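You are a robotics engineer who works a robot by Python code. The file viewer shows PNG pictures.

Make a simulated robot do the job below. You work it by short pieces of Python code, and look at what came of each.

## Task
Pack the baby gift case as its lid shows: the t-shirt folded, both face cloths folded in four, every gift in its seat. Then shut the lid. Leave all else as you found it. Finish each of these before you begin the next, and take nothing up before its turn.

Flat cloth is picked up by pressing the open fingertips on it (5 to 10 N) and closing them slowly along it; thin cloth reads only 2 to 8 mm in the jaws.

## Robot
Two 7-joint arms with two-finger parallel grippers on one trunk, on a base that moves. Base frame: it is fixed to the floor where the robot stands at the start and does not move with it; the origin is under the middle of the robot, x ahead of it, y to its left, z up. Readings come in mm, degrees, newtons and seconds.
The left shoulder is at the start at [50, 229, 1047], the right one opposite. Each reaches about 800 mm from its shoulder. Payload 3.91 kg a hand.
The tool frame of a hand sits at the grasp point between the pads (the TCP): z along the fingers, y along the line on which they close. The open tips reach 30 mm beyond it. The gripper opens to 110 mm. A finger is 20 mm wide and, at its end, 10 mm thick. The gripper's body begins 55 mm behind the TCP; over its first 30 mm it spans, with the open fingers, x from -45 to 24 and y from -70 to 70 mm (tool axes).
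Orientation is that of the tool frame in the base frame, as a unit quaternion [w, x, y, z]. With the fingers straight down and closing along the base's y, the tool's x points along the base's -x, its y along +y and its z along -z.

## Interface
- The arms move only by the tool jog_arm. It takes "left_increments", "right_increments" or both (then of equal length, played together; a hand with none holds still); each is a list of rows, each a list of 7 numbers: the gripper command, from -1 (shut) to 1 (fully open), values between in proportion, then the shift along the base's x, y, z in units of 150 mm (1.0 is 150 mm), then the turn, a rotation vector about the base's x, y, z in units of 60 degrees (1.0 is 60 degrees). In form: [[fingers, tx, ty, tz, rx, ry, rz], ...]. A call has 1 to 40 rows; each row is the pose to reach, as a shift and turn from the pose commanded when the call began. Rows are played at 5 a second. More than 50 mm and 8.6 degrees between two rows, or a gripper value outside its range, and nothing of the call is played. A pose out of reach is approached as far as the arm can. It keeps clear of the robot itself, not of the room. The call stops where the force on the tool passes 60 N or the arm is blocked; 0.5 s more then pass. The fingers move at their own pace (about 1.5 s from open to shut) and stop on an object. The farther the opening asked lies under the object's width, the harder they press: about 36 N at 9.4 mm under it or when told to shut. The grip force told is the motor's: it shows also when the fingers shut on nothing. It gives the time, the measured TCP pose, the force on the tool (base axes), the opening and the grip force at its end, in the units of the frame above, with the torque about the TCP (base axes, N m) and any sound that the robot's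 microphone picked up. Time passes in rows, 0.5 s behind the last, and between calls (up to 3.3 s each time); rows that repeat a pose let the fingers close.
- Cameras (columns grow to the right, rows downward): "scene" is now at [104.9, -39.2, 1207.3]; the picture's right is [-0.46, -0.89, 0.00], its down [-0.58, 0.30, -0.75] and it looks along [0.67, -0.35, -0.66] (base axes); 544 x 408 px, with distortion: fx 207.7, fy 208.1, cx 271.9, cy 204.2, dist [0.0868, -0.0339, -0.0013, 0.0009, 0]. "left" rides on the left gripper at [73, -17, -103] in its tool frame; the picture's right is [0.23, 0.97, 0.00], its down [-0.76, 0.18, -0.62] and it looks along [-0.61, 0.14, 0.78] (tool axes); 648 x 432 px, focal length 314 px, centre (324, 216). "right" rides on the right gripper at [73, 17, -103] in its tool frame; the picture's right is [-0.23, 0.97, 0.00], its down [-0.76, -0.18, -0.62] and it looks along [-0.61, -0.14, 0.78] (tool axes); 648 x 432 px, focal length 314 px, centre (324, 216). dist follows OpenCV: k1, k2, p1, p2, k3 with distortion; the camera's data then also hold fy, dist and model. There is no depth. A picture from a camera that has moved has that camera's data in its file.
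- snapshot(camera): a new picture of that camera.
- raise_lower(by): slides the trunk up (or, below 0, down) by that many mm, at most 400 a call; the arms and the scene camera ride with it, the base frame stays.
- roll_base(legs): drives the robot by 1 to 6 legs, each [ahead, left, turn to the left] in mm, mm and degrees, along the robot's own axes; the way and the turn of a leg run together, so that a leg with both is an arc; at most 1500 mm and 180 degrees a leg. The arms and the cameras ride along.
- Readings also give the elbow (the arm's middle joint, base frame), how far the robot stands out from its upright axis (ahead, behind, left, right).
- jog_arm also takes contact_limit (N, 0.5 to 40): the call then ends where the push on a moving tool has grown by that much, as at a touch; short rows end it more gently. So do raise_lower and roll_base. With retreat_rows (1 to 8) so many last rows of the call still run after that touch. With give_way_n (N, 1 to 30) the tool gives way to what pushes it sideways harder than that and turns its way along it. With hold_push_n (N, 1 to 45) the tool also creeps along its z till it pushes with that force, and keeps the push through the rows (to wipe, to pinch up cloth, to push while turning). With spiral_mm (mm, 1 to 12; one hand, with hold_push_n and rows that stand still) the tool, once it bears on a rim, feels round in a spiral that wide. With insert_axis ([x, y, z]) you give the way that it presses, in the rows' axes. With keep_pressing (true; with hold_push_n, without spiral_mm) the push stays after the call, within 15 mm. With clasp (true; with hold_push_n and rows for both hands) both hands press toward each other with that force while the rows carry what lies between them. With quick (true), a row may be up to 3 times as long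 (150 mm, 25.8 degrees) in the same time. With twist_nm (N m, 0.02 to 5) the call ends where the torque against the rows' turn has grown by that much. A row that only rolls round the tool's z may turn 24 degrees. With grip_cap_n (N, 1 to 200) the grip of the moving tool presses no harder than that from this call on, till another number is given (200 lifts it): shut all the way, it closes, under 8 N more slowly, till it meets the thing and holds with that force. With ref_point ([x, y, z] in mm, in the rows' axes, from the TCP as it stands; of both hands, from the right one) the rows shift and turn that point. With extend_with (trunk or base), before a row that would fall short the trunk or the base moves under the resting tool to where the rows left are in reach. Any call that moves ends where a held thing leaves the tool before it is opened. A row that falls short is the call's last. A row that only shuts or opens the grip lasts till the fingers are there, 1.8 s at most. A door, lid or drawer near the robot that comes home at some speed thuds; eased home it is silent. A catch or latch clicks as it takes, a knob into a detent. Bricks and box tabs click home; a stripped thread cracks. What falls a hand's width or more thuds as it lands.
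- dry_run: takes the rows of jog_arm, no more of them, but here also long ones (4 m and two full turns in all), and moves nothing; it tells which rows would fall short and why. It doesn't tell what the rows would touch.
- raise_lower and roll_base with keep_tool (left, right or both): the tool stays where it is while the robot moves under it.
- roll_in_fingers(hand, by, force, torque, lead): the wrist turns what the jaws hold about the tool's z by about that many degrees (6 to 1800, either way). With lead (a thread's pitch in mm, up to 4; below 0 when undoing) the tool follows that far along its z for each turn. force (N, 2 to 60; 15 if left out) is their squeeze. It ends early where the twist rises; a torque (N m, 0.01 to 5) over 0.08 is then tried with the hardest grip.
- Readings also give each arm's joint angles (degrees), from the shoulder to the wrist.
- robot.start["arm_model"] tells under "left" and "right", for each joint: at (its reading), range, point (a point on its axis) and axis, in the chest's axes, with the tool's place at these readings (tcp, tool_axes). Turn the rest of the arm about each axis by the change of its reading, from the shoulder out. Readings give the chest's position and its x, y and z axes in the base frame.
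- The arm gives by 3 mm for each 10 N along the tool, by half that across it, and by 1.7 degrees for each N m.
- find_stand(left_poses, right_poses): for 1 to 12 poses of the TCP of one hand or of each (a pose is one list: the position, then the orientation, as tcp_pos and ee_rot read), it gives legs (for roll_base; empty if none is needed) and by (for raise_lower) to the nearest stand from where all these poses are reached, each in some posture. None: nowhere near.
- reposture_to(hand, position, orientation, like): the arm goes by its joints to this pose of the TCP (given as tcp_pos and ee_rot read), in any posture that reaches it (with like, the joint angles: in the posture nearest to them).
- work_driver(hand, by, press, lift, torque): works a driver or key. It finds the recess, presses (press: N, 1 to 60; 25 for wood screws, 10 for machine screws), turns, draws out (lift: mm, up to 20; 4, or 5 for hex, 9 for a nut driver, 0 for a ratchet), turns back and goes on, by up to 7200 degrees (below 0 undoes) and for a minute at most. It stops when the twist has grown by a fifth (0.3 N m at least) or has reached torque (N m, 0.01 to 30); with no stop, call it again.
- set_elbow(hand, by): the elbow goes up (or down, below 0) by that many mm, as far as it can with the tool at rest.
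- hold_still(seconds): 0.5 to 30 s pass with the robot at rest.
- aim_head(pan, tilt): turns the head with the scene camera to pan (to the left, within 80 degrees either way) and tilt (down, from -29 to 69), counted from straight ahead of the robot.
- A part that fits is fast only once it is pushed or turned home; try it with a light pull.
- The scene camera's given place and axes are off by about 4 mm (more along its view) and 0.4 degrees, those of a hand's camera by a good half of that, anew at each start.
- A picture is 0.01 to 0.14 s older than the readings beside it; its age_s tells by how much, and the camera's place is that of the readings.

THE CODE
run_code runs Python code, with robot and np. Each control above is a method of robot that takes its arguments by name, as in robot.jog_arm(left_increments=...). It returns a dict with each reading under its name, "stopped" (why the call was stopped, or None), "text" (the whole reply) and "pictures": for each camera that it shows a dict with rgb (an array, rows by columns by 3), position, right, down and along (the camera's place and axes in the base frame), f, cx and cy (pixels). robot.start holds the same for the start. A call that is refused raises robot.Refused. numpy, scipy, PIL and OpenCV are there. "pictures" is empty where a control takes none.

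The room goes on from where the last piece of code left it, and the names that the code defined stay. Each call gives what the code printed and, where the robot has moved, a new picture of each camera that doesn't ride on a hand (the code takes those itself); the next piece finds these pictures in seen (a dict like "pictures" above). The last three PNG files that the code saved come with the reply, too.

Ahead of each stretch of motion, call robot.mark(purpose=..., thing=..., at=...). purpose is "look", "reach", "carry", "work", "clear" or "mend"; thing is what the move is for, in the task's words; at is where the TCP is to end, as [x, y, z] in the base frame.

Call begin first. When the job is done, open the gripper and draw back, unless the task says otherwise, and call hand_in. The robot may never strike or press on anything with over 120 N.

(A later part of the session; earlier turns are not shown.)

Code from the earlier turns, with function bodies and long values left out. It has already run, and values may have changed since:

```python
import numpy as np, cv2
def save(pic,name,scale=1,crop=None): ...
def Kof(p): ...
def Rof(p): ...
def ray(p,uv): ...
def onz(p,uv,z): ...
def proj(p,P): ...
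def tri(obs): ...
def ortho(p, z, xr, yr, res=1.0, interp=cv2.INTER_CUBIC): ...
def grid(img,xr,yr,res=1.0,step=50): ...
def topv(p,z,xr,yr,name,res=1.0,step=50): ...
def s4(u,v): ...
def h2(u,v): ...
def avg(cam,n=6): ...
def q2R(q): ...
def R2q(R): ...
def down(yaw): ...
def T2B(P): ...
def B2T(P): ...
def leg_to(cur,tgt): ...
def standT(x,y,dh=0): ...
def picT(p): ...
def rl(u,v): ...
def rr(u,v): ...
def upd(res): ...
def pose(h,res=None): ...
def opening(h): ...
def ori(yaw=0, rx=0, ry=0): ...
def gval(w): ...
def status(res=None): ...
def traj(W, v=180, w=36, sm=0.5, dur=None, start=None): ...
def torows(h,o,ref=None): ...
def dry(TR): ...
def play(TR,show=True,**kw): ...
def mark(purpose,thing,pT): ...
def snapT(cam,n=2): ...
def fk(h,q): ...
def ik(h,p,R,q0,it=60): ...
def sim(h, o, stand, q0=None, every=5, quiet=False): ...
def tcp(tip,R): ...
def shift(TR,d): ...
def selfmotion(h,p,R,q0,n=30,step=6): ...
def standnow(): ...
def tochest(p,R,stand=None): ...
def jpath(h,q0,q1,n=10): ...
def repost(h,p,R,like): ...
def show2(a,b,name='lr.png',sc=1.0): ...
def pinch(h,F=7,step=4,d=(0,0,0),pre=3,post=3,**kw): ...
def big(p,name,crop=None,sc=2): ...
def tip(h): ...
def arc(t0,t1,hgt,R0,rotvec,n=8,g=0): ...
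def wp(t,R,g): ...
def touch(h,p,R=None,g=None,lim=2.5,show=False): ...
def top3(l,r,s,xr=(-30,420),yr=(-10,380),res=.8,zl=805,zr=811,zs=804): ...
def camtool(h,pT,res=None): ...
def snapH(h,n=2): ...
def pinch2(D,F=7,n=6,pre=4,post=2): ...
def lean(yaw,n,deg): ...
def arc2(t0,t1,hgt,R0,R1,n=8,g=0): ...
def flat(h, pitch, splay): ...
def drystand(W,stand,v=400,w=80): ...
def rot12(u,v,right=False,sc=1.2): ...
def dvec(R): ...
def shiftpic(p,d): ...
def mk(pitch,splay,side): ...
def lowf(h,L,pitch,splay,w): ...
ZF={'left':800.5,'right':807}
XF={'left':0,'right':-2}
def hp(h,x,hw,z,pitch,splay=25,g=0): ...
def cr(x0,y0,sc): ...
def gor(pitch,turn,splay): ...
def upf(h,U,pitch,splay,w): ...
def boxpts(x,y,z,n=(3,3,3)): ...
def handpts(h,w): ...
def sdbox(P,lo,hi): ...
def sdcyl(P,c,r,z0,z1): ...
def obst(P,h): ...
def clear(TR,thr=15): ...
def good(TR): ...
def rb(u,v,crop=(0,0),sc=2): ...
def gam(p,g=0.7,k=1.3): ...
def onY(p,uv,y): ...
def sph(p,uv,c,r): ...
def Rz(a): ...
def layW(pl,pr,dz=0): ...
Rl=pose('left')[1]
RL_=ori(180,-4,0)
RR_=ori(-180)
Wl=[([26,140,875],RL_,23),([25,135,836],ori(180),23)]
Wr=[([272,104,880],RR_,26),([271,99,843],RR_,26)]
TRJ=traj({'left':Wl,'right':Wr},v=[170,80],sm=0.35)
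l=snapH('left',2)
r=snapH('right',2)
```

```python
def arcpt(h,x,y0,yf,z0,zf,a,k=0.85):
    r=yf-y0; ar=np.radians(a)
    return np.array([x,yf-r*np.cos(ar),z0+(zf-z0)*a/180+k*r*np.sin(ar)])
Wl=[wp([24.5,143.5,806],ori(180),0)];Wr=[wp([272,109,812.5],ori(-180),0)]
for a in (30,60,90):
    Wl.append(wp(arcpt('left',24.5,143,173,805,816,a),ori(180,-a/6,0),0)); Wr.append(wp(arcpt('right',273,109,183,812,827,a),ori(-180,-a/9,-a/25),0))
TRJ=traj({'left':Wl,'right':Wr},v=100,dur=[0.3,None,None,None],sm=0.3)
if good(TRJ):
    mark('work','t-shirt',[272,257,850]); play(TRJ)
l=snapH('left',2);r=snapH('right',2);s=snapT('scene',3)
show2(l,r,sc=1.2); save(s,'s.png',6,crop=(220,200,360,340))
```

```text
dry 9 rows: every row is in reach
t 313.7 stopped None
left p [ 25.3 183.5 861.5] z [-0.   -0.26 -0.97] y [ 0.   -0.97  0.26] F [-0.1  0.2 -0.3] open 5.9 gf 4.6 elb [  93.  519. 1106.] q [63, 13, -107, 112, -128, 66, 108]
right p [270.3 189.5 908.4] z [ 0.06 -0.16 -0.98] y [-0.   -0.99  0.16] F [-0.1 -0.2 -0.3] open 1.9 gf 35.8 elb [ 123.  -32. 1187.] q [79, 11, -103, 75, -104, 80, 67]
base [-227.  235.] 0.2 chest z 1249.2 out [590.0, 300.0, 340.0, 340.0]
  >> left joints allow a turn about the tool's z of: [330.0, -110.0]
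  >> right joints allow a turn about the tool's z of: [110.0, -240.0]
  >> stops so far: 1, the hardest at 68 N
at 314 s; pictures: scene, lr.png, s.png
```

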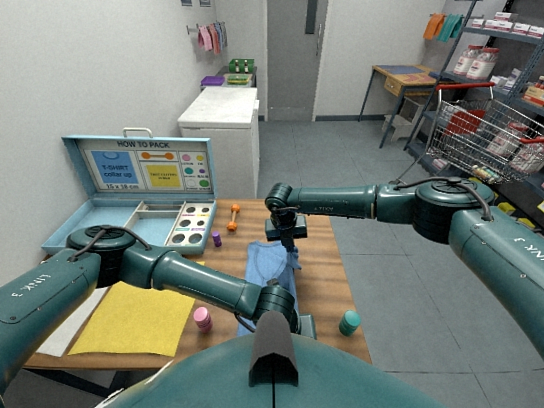

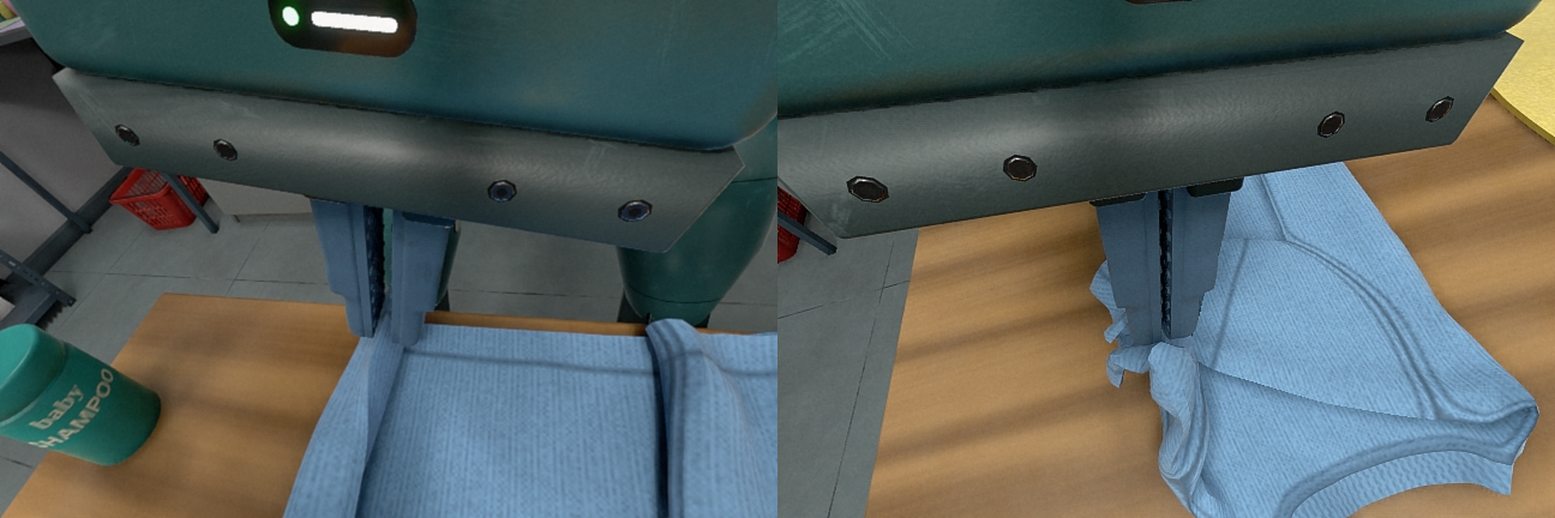

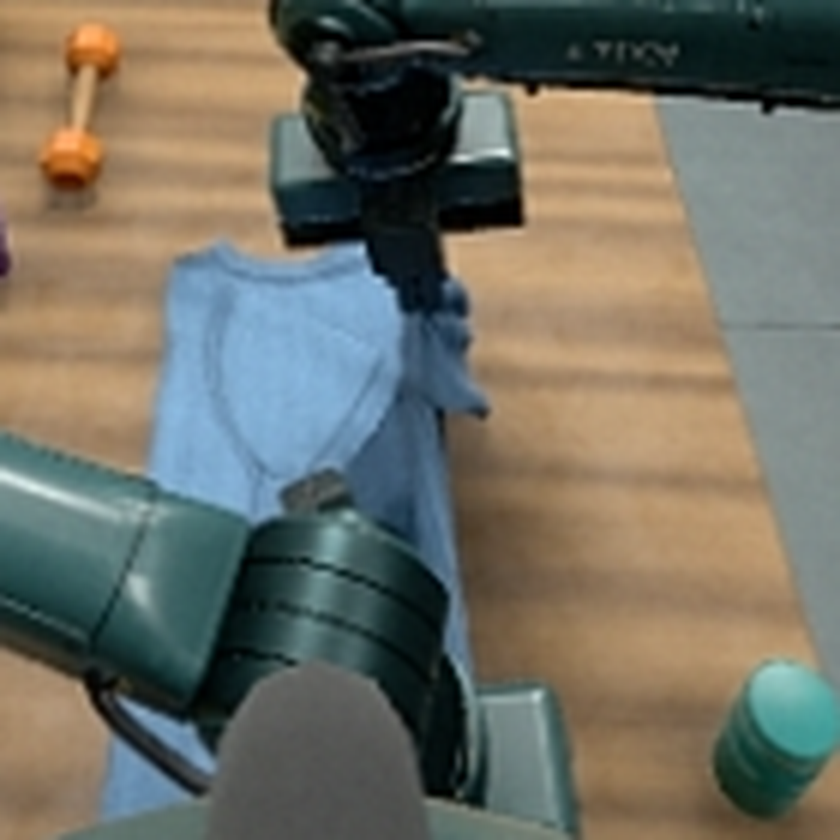

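```python
Wl=[];Wr=[]
for a in (120,150,180):
    Wl.append(wp(arcpt('left',24.5,143,174,805,817,a),ori(180,-a/6,0),0)); Wr.append(wp(arcpt('right',273,109,185,812,829,a),ori(-180,-a/10,-a/25),0))
TRJ=traj({'left':Wl,'right':Wr},v=90,sm=0.3)
if good(TRJ):
    clear(TRJ); play(TRJ)
l=snapH('left',2);r=snapH('right',2);s=snapT('scene',3)
show2(l,r,sc=1.2); top3(l,r,s,xr=(-30,400),yr=(100,380),res=0.55,zl=806,zr=813,zs=807)
```

```text
dry 8 rows: every row is in reach
clear left 8 {('fing', 'table'): (11.5, 8)}
clear right 8 {}
t 315.9 stopped None
left p [ 24.7 219.6 842.6] z [-0.   -0.5  -0.87] y [ 0.   -0.87  0.5 ] F [-0.4 -0.1 -0.6] open 5.6 gf 3.8 elb [  57.  600. 1095.] q [58, 29, -109, 118, -139, 46, 103]
right p [268.7 270.2 857.2] z [ 0.13 -0.31 -0.94] y [-0.02 -0.95  0.31] F [-0.   0.3  0. ] open 1.9 gf 36.5 elb [ 106.   88. 1151.] q [72, -11, -108, 50, -109, 81, 68]
base [-227.  235.] 0.2 chest z 1248.3 out [580.0, 300.0, 430.0, 300.0]
  >> left joints allow a turn about the tool's z of: [330.0, -120.0]
  >> right joints allow a turn about the tool's z of: [110.0, -240.0]
  >> stops so far: 1, the hardest at 68 N
at 316 s; pictures: scene, lr.png, top.png
```

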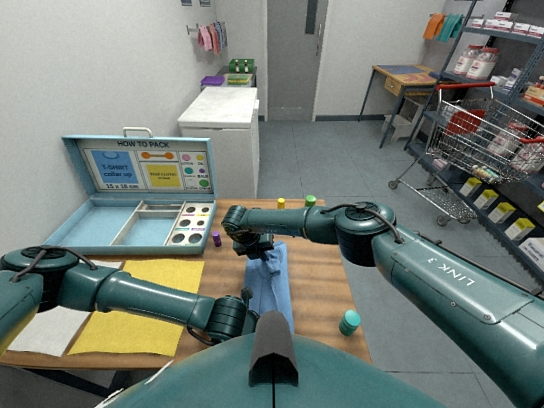

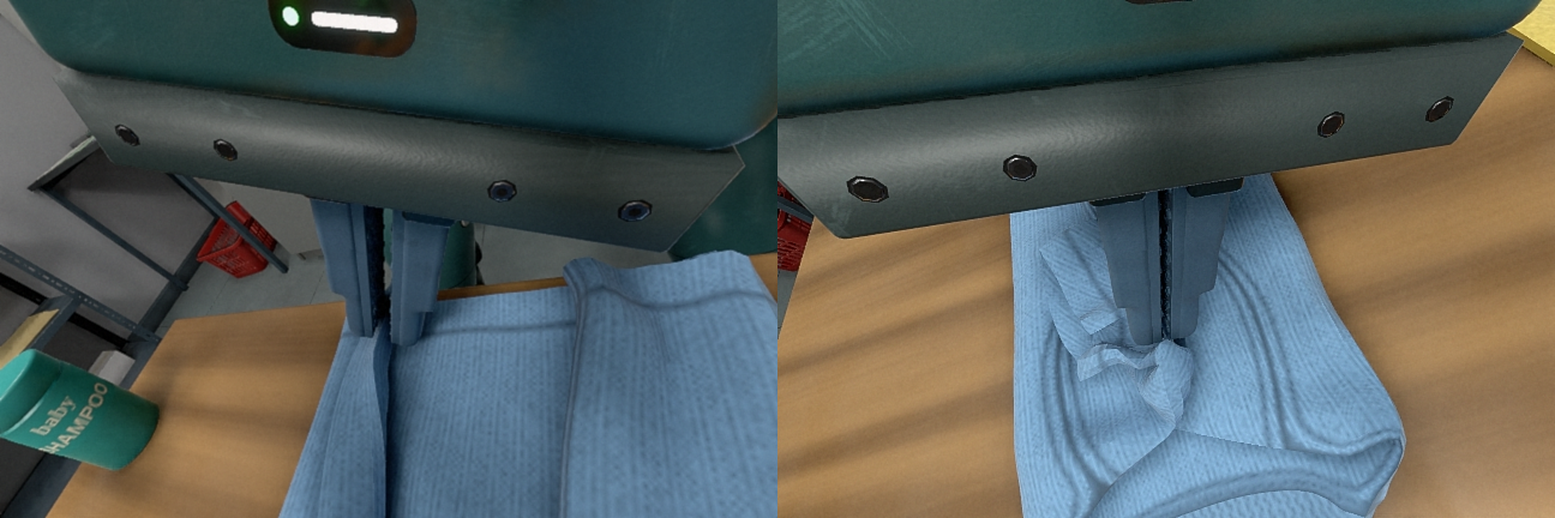

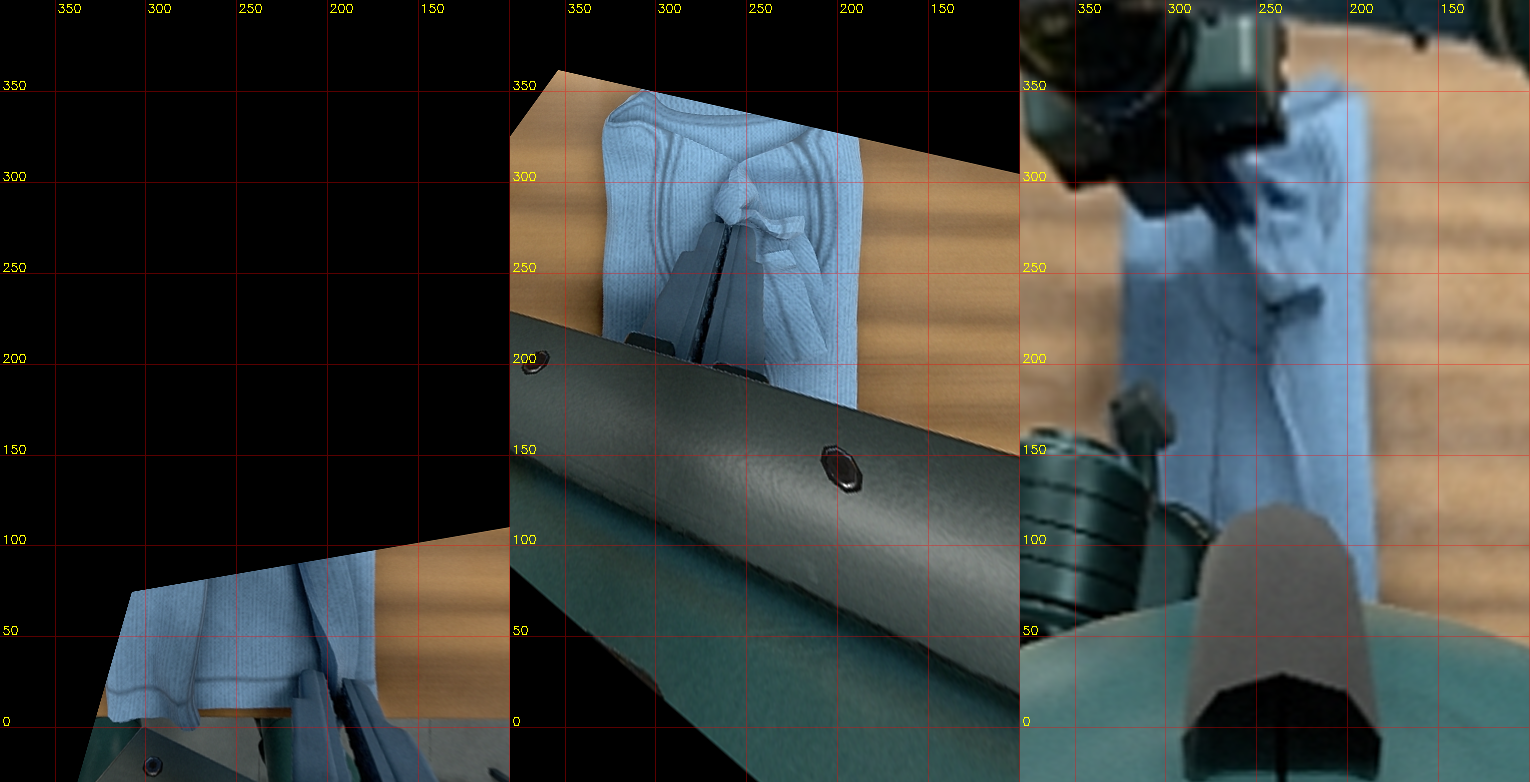

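```python
Rl=pose('left')[1];Rr=pose('right')[1]
Wl=[wp([24.5,204,816],Rl,0),wp([24.5,212,821],Rl,18),wp([24.5,230,823],Rl,18),wp([26,245,870],ori(180,-22,0),24),wp([60,300,960],ori(150,-15,0),30)]
Wr=[wp([273,248,828],Rr,0),wp([273,254,832],Rr,24),wp([273,262,842],Rr,26),wp([275,262,880],ori(-180,-10,-8),28),wp([300,215,965],ori(-180,0,-10),30)]
TRJ=traj({'left':Wl,'right':Wr},v=[40,40,50,110,170],dur=[0.3,0.5,None,None,None],sm=0.3)
if good(TRJ):
    clear(TRJ,15); mark('clear','t-shirt',Wr[-1][0]); play(TRJ)
l=snapH('left',2);r=snapH('right',2);s=snapT('scene',3)
show2(l,r,sc=1.2); top3(l,r,s,xr=(-30,400),yr=(100,380),res=0.55,zl=806,zr=813,zs=807)
```

```text
dry 14 rows: every row is in reach
clear left 14 {('fing', 'table'): (10.1, 1)}
clear right 14 {}
t 319.1 stopped None
left p [ 59.7 308.1 989.6] z [-0.   -0.26 -0.96] y [-0.5  -0.84  0.23] F [-0.1  0.3 -0.2] open 29.8 gf 0.1 elb [  73.  651. 1240.] q [89, 40, -107, 134, -105, 63, 67]
right p [295.5 214.6 994.7] z [ 0.17 -0.01 -0.98] y [ 0.   -1.    0.01] F [0.1 0.  0. ] open 29.1 gf 0.1 elb [ 127.  -49. 1225.] q [85, 14, -96, 80, -103, 79, 68]
base [-227.  235.] 0.2 chest z 1251.4 out [600.0, 300.0, 480.0, 350.0]
  >> left joints allow a turn about the tool's z of: [250.0, -110.0]
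  >> right joints allow a turn about the tool's z of: [130.0, -240.0]
  >> stops so far: 1, the hardest at 68 N
at 319 s; pictures: scene, lr.png, top.png
```

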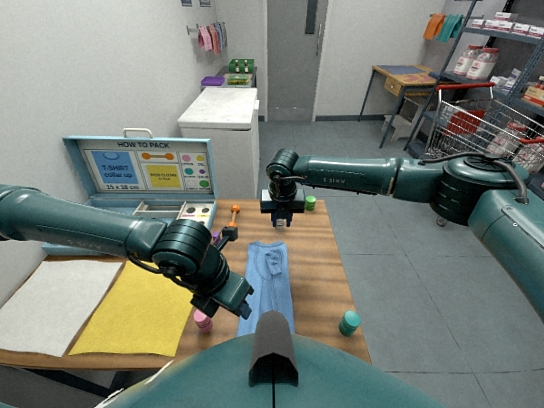

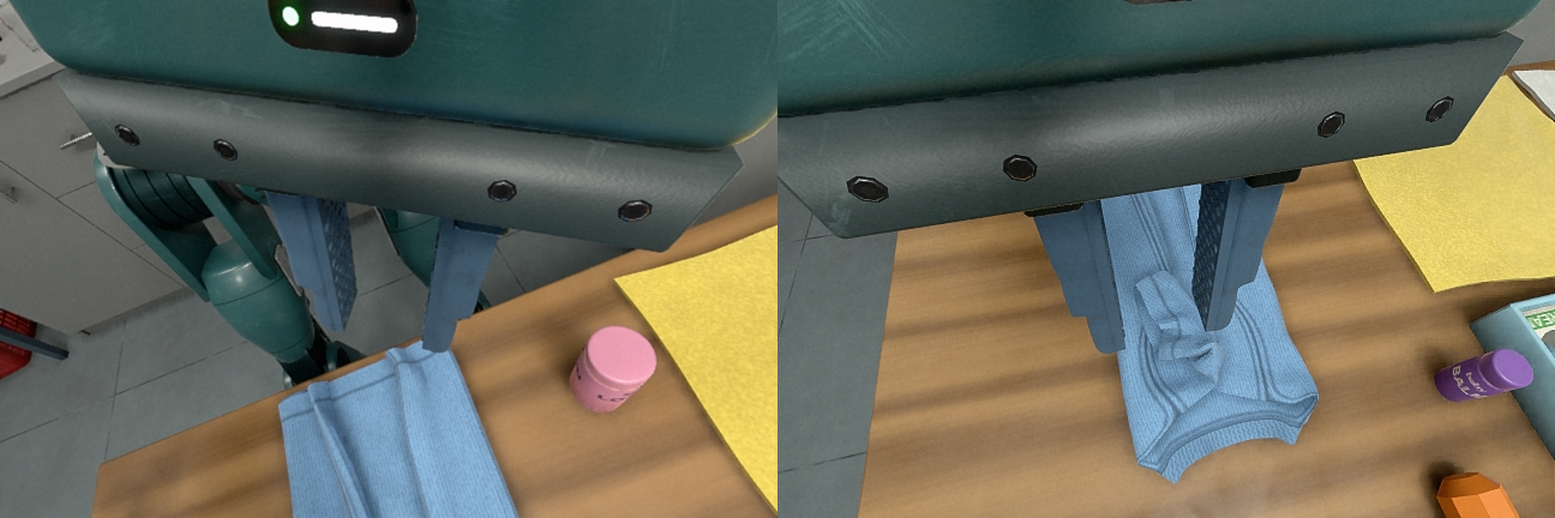

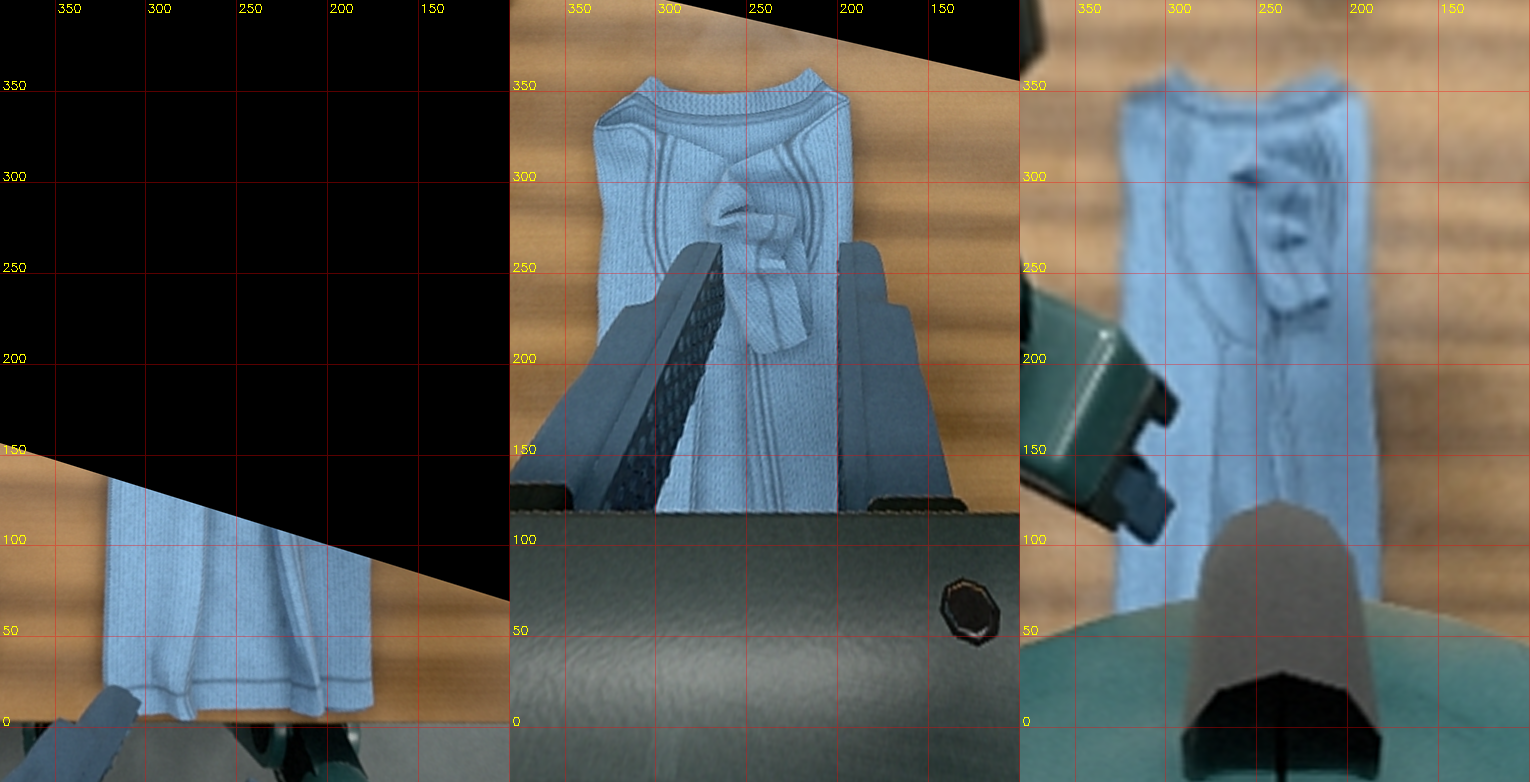

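```python
big(r,'r.png',crop=(260,190,470,420),sc=4.5); save(s,'s.png',14,crop=(240,232,300,300))
```

```text
at 319 s; pictures: r.png, s.png
```

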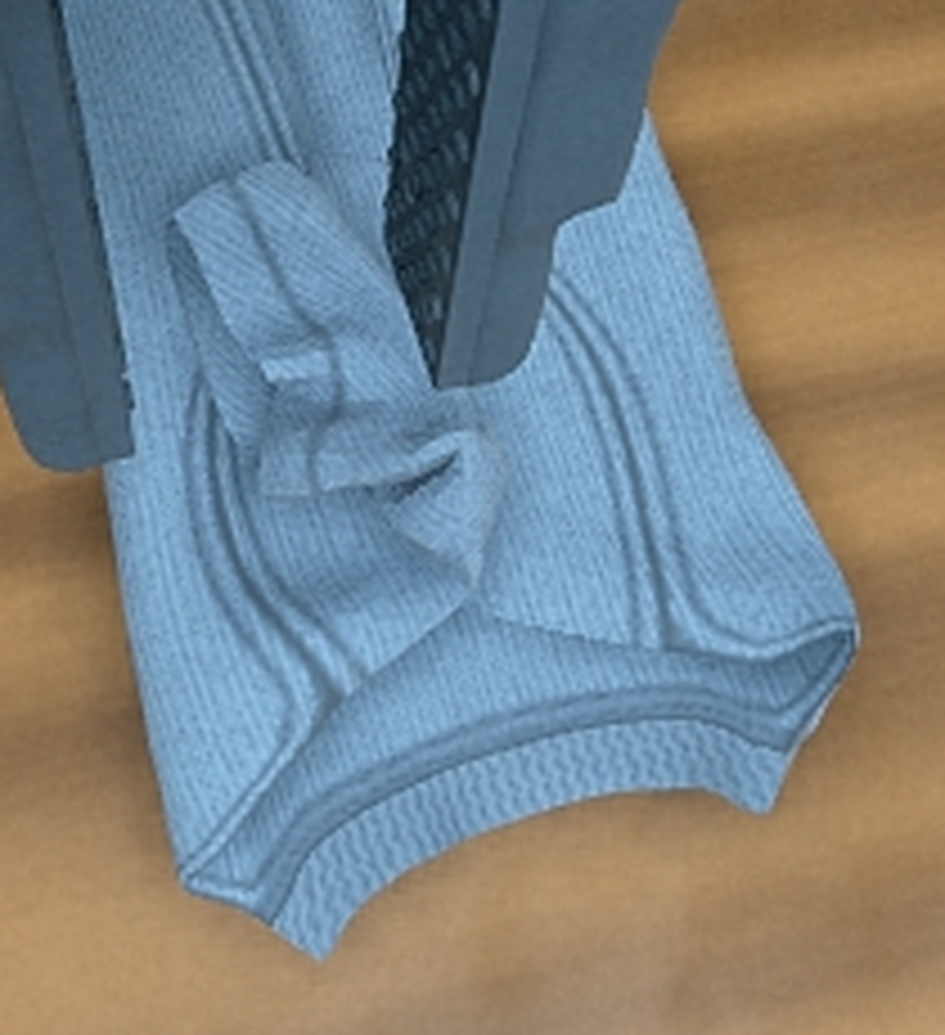

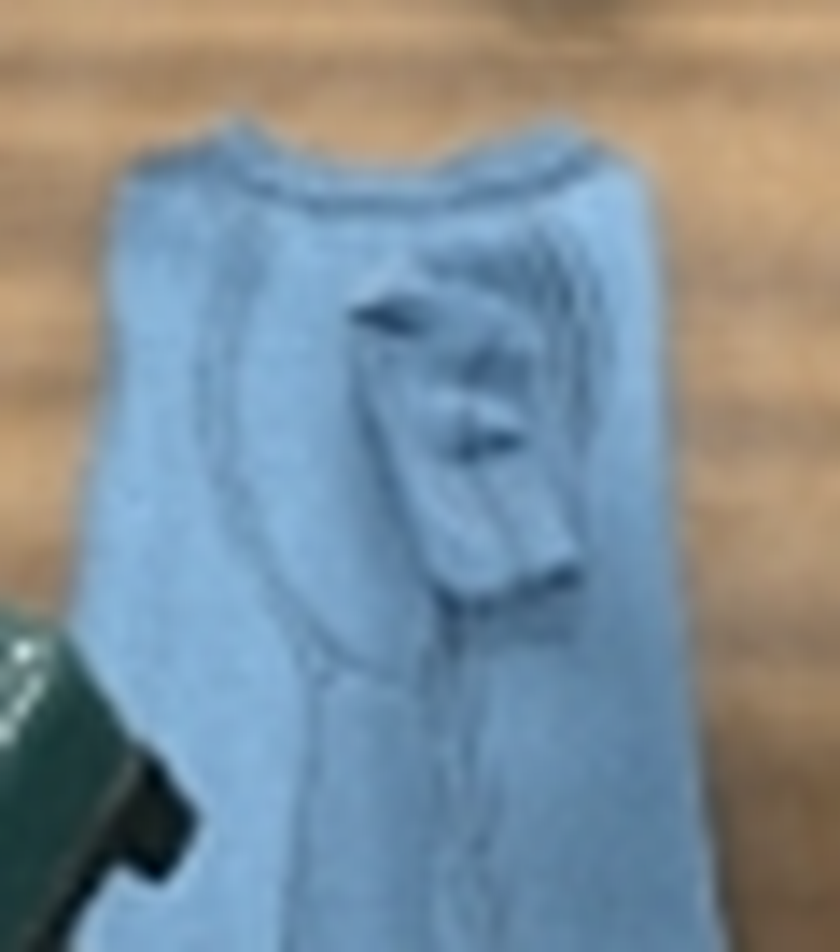

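```python
f=cr(240,232,14); g=lambda u,v:rb(u,v,crop=(260,190),sc=4.5)
for a,b in [((175,215),(580,570)),((262,492),(525,325)),((265,370),(520,425)),((480,590),(405,255)),((320,960),(560,120)),((770,812),(235,115)),((855,625),(120,175)),((180,880),(645,165)),((480,425),(355,305))]:
    print(tri([(r,g(*a)),(s,f(*b))]))
```

```text
(array([222.24538484, 213.85042195, 829.98562794]), [array([ 2.6, -0.3]), array([-0.8, -0.1])])
(array([283.89394947, 222.07207161, 830.18839977]), [array([-0.2,  0. ]), array([0., 0.])])
(array([259.14817528, 225.8467602 , 828.03095138]), [array([ 2.3, -0.2]), array([-0.6, -0.1])])
(array([308.9272233 , 254.90963296, 824.47365596]), [array([ 5.1, -0.2]), array([-1.2, -0.4])])
(array([362.83832923, 213.61671271, 806.46833325]), [array([ 2.8, -0.3]), array([-0.6, -0.1])])
(array([357.07511514, 298.20668746, 817.74592404]), [array([4.6, 0.4]), array([-0.9, -0.4])])
(array([330.73702502, 323.74483547, 827.33733558]), [array([3.5, 0.2]), array([-0.7, -0.4])])
(array([344.92833323, 191.97923308, 810.77620787]), [array([ 2. , -0.4]), array([-0.5, -0. ])])
(array([282.52879251, 263.17085174, 840.6858729 ]), [array([ 1.7, -0.1]), array([-0.4, -0.1])])
at 319 s; pictures: none, as the robot has not moved
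```

```python
R_=ori(-180)
Wr=[wp([268,222,850],R_,28),wp([268,223,821],R_,28),wp([268,236,821],R_,0),wp([268,236,821],R_,0),wp([268,246,845],ori(-180,0,-3),0)]
TRJ=traj({'right':Wr},v=[170,70,40,40,60],dur=[None,None,0.8,0.3,None],sm=0.25)
if good(TRJ):
    mark('mend','t-shirt',Wr[1][0]); play(TRJ)
r=snapH('right',2);s=snapT('scene',3)
big(r,'r.png',crop=(180,150,560,432),sc=3); save(s,'s.png',12,crop=(240,222,310,300))
```

```text
dry 15 rows: every row is in reach
t 322.4 stopped None
left p [ 59.6 307.8 989.3] z [-0.   -0.26 -0.96] y [-0.5  -0.84  0.23] F [-0.4  0.5 -0.2] open 29.8 gf 0.1 elb [  73.  651. 1240.] q [89, 40, -107, 134, -105, 63, 67]
right p [265.7 246.6 874.8] z [ 0.05  0.   -1.  ] y [-0. -1. -0.] F [-0.   0.1 -0.4] open 2.2 gf 35.6 elb [ 118.   -4. 1157.] q [73, 6, -100, 68, -104, 72, 66]
base [-227.  235.] 0.2 chest z 1251.4 out [590.0, 300.0, 480.0, 310.0]
  >> right joints allow a turn about the tool's z of: [110.0, -240.0]
  >> stops so far: 1, the hardest at 68 N
at 322 s; pictures: scene, r.png, s.png
```

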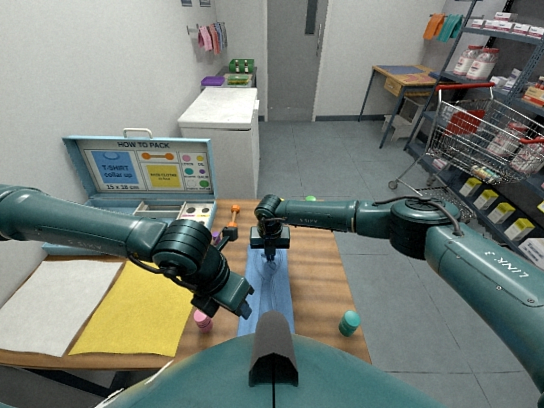

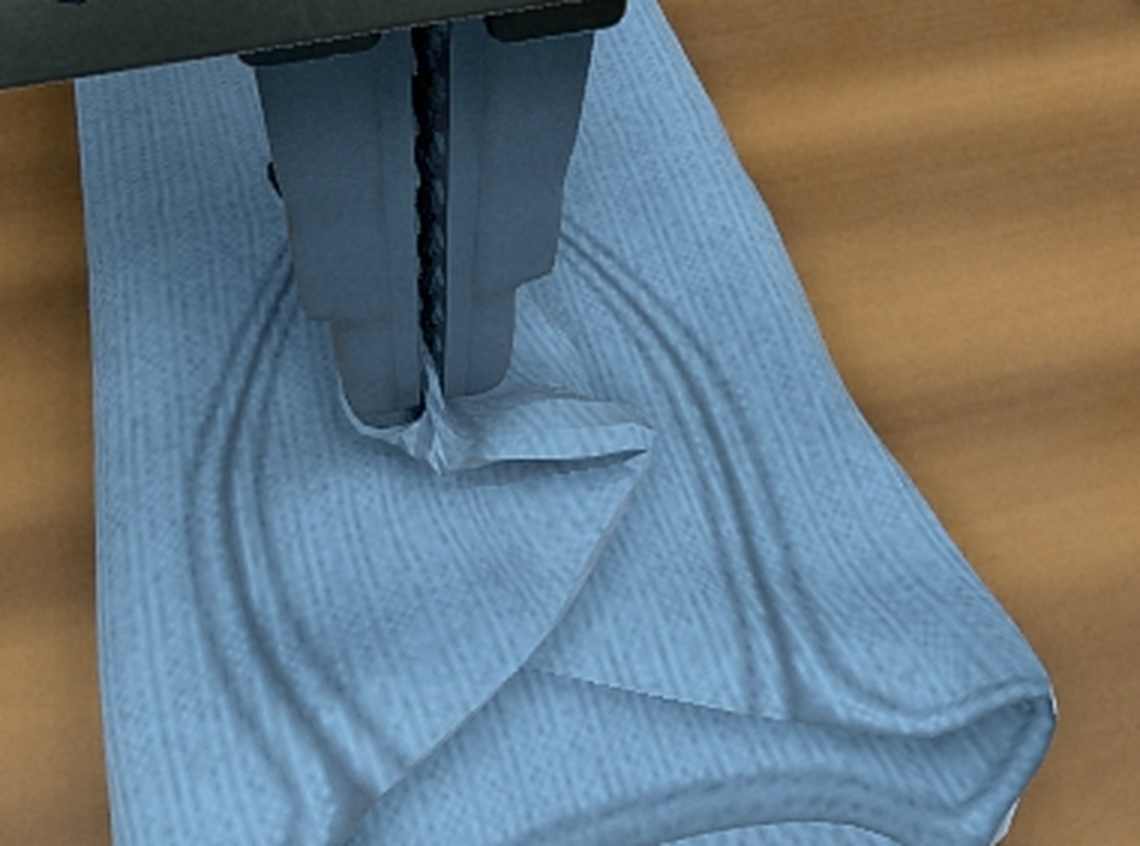

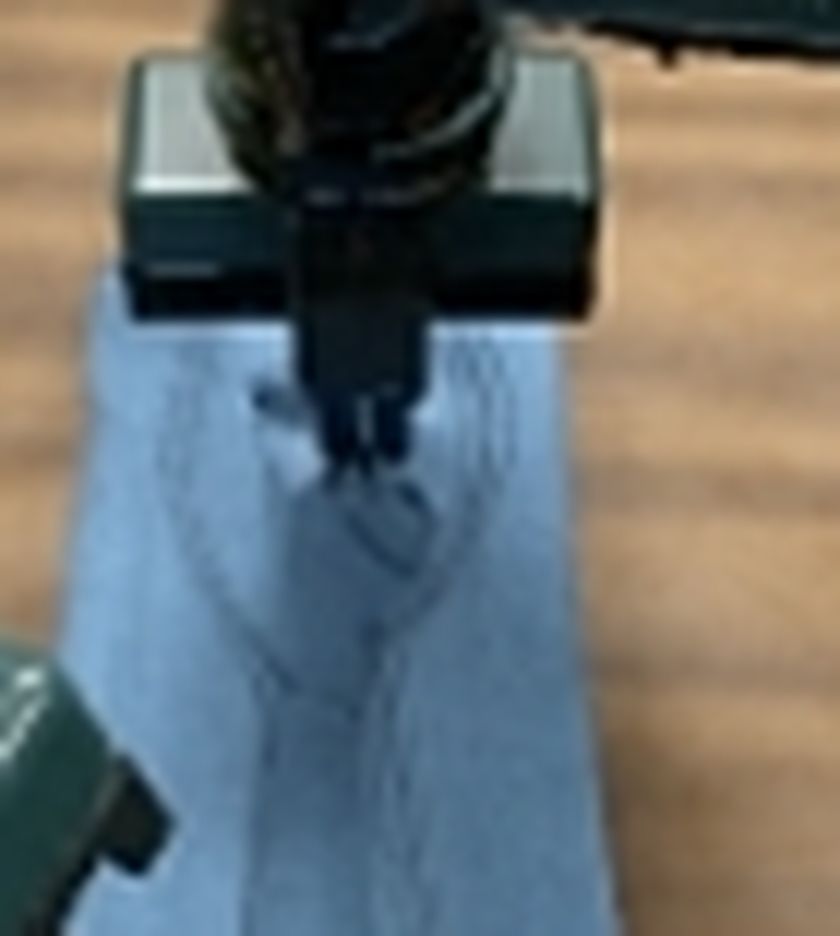

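```python
Wr=[wp([266,275,846],ori(-180,-4,-6),0),wp([263,301,828],ori(-180,-6,-9),0),wp([263,309,827],ori(-180,-5,-9),18),wp([263,324,827],ori(-180,-3,-10),18),wp([262,326,870],ori(-180,0,-10),24),wp([285,230,960],ori(-180,0,-10),30)]
TRJ=traj({'right':Wr},v=[70,70,40,50,110,170],dur=[None,None,0.5,None,None,None],sm=0.25)
if good(TRJ):
    clear(TRJ); play(TRJ)
r=snapH('right',2);s=snapT('scene',3);l=snapH('left',2)
big(r,'r.png',crop=(200,150,560,432),sc=3); top3(l,r,s,xr=(-30,400),yr=(100,380),res=0.55,zl=806,zr=813,zs=807)
```

```text
dry 16 rows: every row is in reach
clear right 16 {}
t 326.0 stopped None
left p [ 59.7 307.9 989.3] z [-0.   -0.26 -0.96] y [-0.5  -0.84  0.23] F [-0.3  0.6 -0.1] open 29.8 gf 0.1 elb [  72.  651. 1239.] q [89, 40, -107, 135, -105, 63, 67]
right p [280.1 230.2 990.1] z [ 0.18  0.   -0.98] y [ 0. -1. -0.] F [-0.   0.2 -0.4] open 29.8 gf 0.0 elb [ 128.  -42. 1223.] q [86, 13, -97, 83, -103, 78, 72]
base [-227.  235.] 0.2 chest z 1248.9 out [590.0, 300.0, 480.0, 340.0]
  >> right joints allow a turn about the tool's z of: [100.0, -240.0]
  >> stops so far: 1, the hardest at 68 N
at 326 s; pictures: scene, r.png, top.png
```

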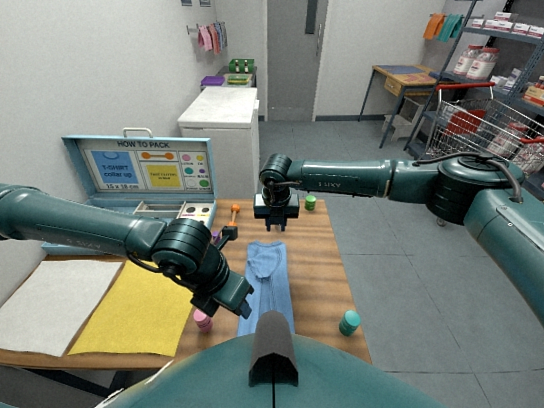

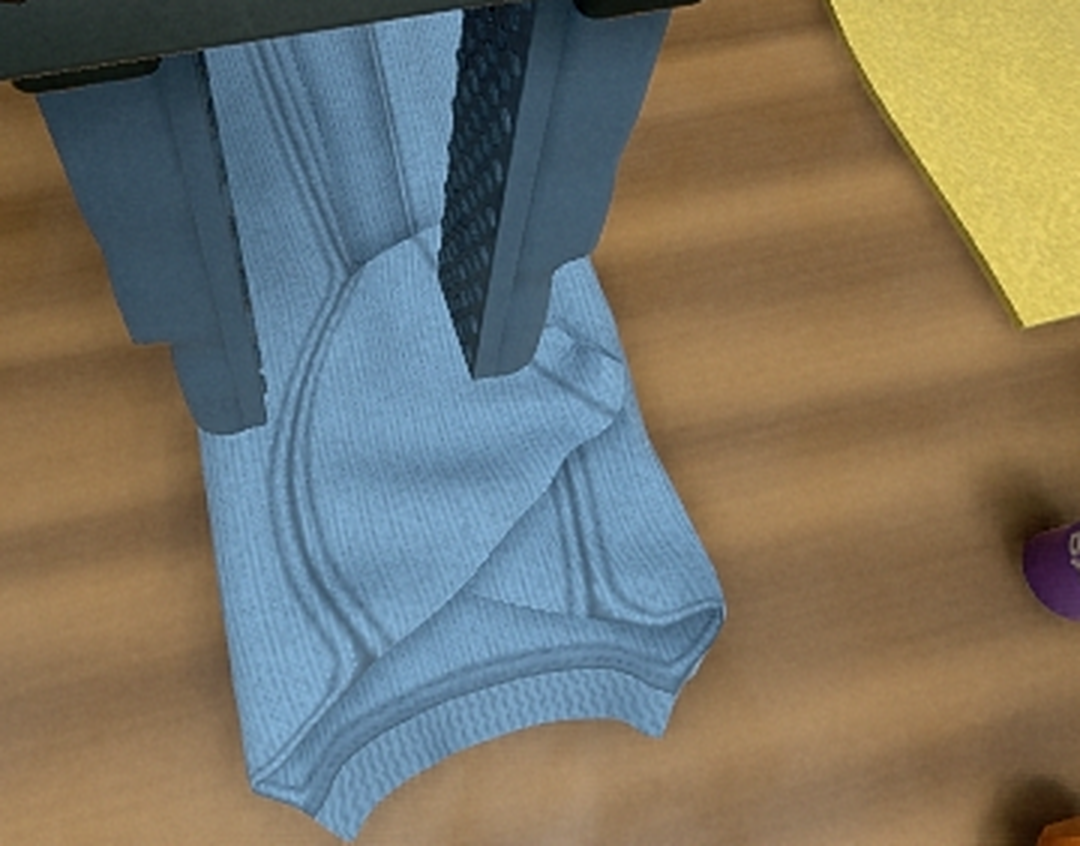

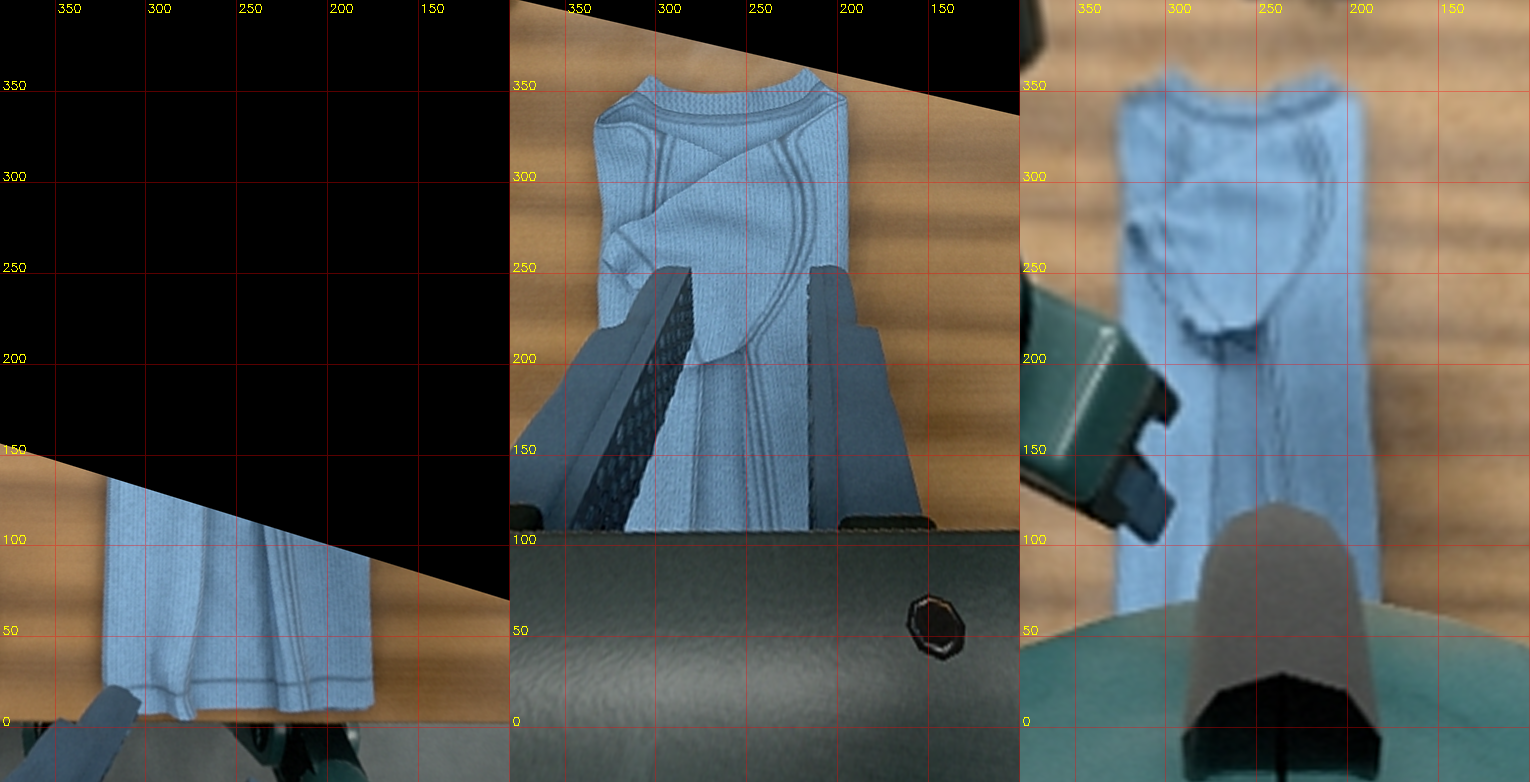

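```python
st=standnow(); print(st)
tgt=(-407,252,1048)
d=np.array([st[0]-tgt[0],st[1]-tgt[1],st[3]-tgt[2]]); print(d)
PW,SP=44,27
preL=upf('left',[10,249+62,880],PW,SP,84); preR=upf('right',[8,256-62,886],PW,SP,84)
W={'left':[(preL[0]+d,preL[1],84)],'right':[wp([240,150,1010],ori(-140,15,-22),60),(preR[0]+d,preR[1],84)]}
W['left']=[wp([110,310,1010],ori(120,-20,-20),60)]+W['left']
TRJ=traj(W,v=170,w=38)
good(TRJ); clear(TRJ); 
qs={h:sim(h,TRJ[h],st,every=5) for h in W}
for h in W:
    sgn=1 if h=='left' else -1
    o=[upf(h,[35+XF[h],252+sgn*53,ZF[h]+7],PW,SP,84),upf(h,[0+XF[h],252+sgn*53,ZF[h]+7],PW,SP,84),upf(h,[-5+XF[h],252+sgn*53,ZF[h]+7],PW,SP,0),hp(h,-22,53,168,30),hp(h,178,53,22,20)]
    sim(h,o,(tgt[0],tgt[1],0,tgt[2]),q0=qs[h],every=1)
```

```text
(np.float64(-227.83950747439766), np.float64(238.46152485007704), 0.19999999999998863, np.float64(1248.9))
[179.16049253 -13.53847515 200.9       ]
dry 17 rows: left hand would fall short: row 11, 12, 13, 14, 15, 16, 17 (row 11: joint 4 at its end (1 is at the shoulder); short by 5.0 mm and 6.0 degrees; the last pose is in reach with the trunk moved by -150.0 mm; with extend_with the robot looks for a place from which the rows are in reach)
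right hand would fall short: row 16, 17 (row 16: joint 4 at its end (1 is at the shoulder); short by 8.0 mm and 4.0 degrees; the last pose is in reach with the trunk moved by -150.0 mm; with extend_with the robot looks for a place from which the rows are in reach)
clear left 17 {}
clear right 17 {}
left 0 [ 61. 308. 991.] q [89, 40, -107, 135, -105, 63, 66] err 0.0 0.0 elb [  72.  651. 1241.] wr [  59.  358. 1174.]
left 5 [  93.  318. 1028.] q [96, 44, -108, 141, -120, 63, 50] err 0.0 0.0 elb [  57.  669. 1267.] wr [  39.  377. 1200.]
left 8 [ 109.  318. 1044.] q [98, 45, -110, 143, -129, 62, 41] err 3.0 0.4 elb [  52.  674. 1276.] wr [  32.  383. 1204.]
left 9 [ 114.  317. 1048.] q [99, 45, -111, 143, -133, 62, 38] err 6.2 0.7 elb [  52.  674. 1279.] wr [  32.  384. 1203.]
left 10 [ 118.  316. 1052.] q [100, 45, -113, 143, -136, 61, 35] err 9.2 1.1 elb [  51.  674. 1282.] wr [  32.  385. 1202.]
left 11 [ 123.  315. 1056.] q [101, 45, -114, 143, -140, 61, 33] err 11.7 1.3 elb [  51.  674. 1285.] wr [  33.  386. 1200.]
left 12 [ 128.  314. 1060.] q [102, 45, -115, 143, -144, 60, 30] err 13.7 1.6 elb [  49.  675. 1288.] wr [  33.  388. 1198.]
left 13 [ 132.  313. 1064.] q [103, 45, -117, 143, -148, 59, 27] err 15.1 1.7 elb [  48.  676. 1291.] wr [  34.  391. 1196.]
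left 14 [ 137.  312. 1068.] q [104, 46, -119, 143, -151, 57, 25] err 15.6 1.7 elb [  46.  678. 1293.] wr [  34.  394. 1194.]
left 15 [ 139.  311. 1070.] q [104, 46, -120, 143, -154, 56, 23] err 15.6 1.7 elb [  45.  678. 1295.] wr [  34.  396. 1192.]
left 16 [ 140.  311. 1071.] q [105, 46, -120, 143, -155, 56, 23] err 15.5 1.7 elb [  44.  678. 1297.] wr [  34.  397. 1191.]
right 0 [278. 227. 992.] q [86, 15, -97, 85, -103, 78, 71] err 0.1 0.0 elb [ 127.  -49. 1225.] wr [ 242.  225. 1179.]
right 5 [ 238.  159. 1028.] q [90, 37, -99, 113, -112, 66, 49] err 0.0 0.0 elb [  82. -162. 1246.] wr [ 171.  121. 1202.]
right 10 [ 188.  154. 1055.] q [94, 46, -104, 133, -131, 62, 32] err 0.0 0.0 elb [  53. -199. 1258.] wr [  87.   95. 1206.]
right 14 [ 147.  165. 1073.] q [96, 48, -109, 143, -148, 61, 19] err 7.6 0.9 elb [  43. -209. 1265.] wr [  36.   84. 1199.]
right 15 [ 141.  166. 1076.] q [97, 49, -111, 143, -150, 60, 17] err 17.3 1.9 elb [  41. -210. 1269.] wr [  37.   82. 1198.]
right 16 [ 138.  167. 1077.] q [98, 49, -112, 143, -151, 59, 17] err 21.1 2.4 elb [  41. -210. 1273.] wr [  37.   81. 1197.]
left 0 [-14. 319. 798.] q [61, 49, -90, 135, -163, 59, -1] err 0.1 0.1 elb [-167.  703.  942.] wr [-131.  405.  919.]
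left 1 [-49. 319. 798.] q [14, 37, -46, 141, -163, 72, -35] err 1.7 1.5 elb [-282.  658.  804.] wr [-164.  407.  921.]
left 2 [-24. 319. 827.] q [17, 31, -39, 139, -159, 79, -41] err 0.0 0.0 elb [-265.  630.  791.] wr [-141.  405.  948.]
left 3 [-36. 310. 992.] q [59, 21, -34, 135, -119, 114, -16] err 0.0 0.0 elb [-97. 579. 909.] wr [-122.  390. 1141.]
left 4 [169. 310. 848.] q [43, -11, -4, 85, -163, 105, -77] err 0.2 0.1 elb [-136.  421.  839.] wr [ 110.  390. 1010.]
right 0 [-16. 185. 804.] q [69, 49, -98, 136, -163, 58, 4] err 0.1 0.0 elb [-155. -198.  966.] wr [-133.   99.  926.]
right 1 [-51. 185. 804.] q [18, 39, -49, 142, -163, 72, -32] err 1.3 1.1 elb [-268. -162.  815.] wr [-167.   98.  927.]
right 2 [-26. 185. 833.] q [20, 34, -42, 140, -158, 79, -37] err 0.0 0.0 elb [-251. -138.  804.] wr [-143.   99.  955.]
right 3 [-38. 181. 999.] q [60, 24, -34, 136, -114, 112, -15] err 0.2 0.0 elb [-99. -95. 920.] wr [-124.  101. 1147.]
right 4 [167. 181. 855.] q [44, -6, -7, 86, -157, 105, -74] err 0.0 0.0 elb [-131.   58.  838.] wr [ 108.  101. 1016.]
at 326 s; pictures: scene
```

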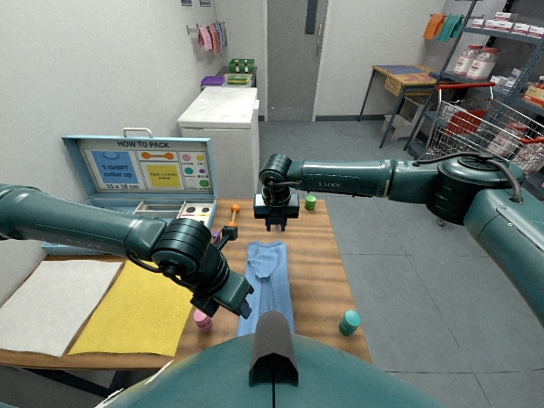

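```python
tgt=(-428,252,1048)
d=np.array([st[0]-tgt[0],st[1]-tgt[1],st[3]-tgt[2]])
PW,SP=42,27
preL=upf('left',[30,249+60,880],38,SP,84); preR=upf('right',[28,256-60,886],38,SP,84)
W={'left':[wp([125,305,1010],ori(120,-20,-18),60),(preL[0]+d,preL[1],84)],'right':[wp([250,150,1010],ori(-140,15,-22),60),(preR[0]+d,preR[1],84)]}
TRJ=traj(W,v=170,w=40)
good(TRJ); clear(TRJ); 
qs={h:sim(h,TRJ[h],st,every=50) for h in W}
for h in W:
    sgn=1 if h=='left' else -1
    o=[upf(h,[35+XF[h],252+sgn*53,ZF[h]+7],PW,SP,84),upf(h,[0+XF[h],252+sgn*53,ZF[h]+7],PW,SP,84),upf(h,[-5+XF[h],252+sgn*53,ZF[h]+7],PW,SP,0),hp(h,-22,53,168,30),hp(h,178,53,22,20)]
    sim(h,o,(tgt[0],tgt[1],0,tgt[2]),q0=qs[h],every=1)
```

```text
dry 16 rows: every row is in reach
clear left 16 {}
clear right 16 {}
left 0 [ 62. 308. 991.] q [89, 40, -107, 135, -105, 63, 66] err 0.0 0.0 elb [  72.  651. 1241.] wr [  60.  358. 1175.]
left 15 [ 181.  309. 1076.] q [103, 47, -113, 136, -137, 49, 10] err 0.0 0.0 elb [  42.  683. 1291.] wr [  76.  395. 1209.]
right 0 [278. 227. 992.] q [86, 15, -97, 85, -103, 78, 71] err 0.1 0.0 elb [ 127.  -49. 1225.] wr [ 243.  225. 1179.]
right 15 [ 179.  169. 1082.] q [98, 49, -106, 136, -135, 53, 6] err 0.0 0.0 elb [  41. -211. 1272.] wr [  74.   83. 1215.]
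left 0 [-14. 319. 799.] q [86, 45, -114, 131, -161, 50, 15] err 0.0 0.0 elb [-148.  688. 1023.] wr [-127.  405.  925.]
left 1 [-49. 319. 799.] q [71, 49, -101, 137, -163, 59, 7] err 0.1 0.0 elb [-173.  702.  972.] wr [-162.  405.  925.]
left 2 [-23. 319. 827.] q [103, 41, -127, 135, -160, 48, 28] err 0.0 0.0 elb [-136.  671. 1093.] wr [-136.  405.  953.]
left 3 [-36. 310. 992.] q [161, 21, -145, 131, -69, 15, -13] err 0.0 0.0 elb [-267.  583. 1320.] wr [-122.  390. 1141.]
left 4 [169. 310. 848.] q [117, 12, -145, 79, -27, 25, -71] err 0.0 0.0 elb [ -98.  535. 1171.] wr [ 110.  390. 1010.]
right 0 [-16. 185. 806.] q [83, 47, -109, 132, -159, 52, 11] err 0.0 0.0 elb [-154. -189. 1013.] wr [-129.   99.  932.]
right 1 [-51. 185. 806.] q [74, 49, -103, 138, -162, 59, 9] err 0.1 0.1 elb [-169. -197.  983.] wr [-164.   99.  932.]
right 2 [-25. 185. 834.] q [101, 43, -123, 136, -158, 50, 24] err 0.1 0.0 elb [-141. -175. 1082.] wr [-138.   99.  960.]
right 3 [-38. 181. 999.] q [154, 34, -136, 132, -79, 29, -9] err 0.2 0.0 elb [-249. -138. 1280.] wr [-124.  101. 1148.]
right 4 [167. 181. 855.] q [113, 20, -134, 80, -48, 31, -59] err 0.4 0.0 elb [-100.  -71. 1150.] wr [ 107.  101. 1016.]
at 326 s; pictures: scene
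```

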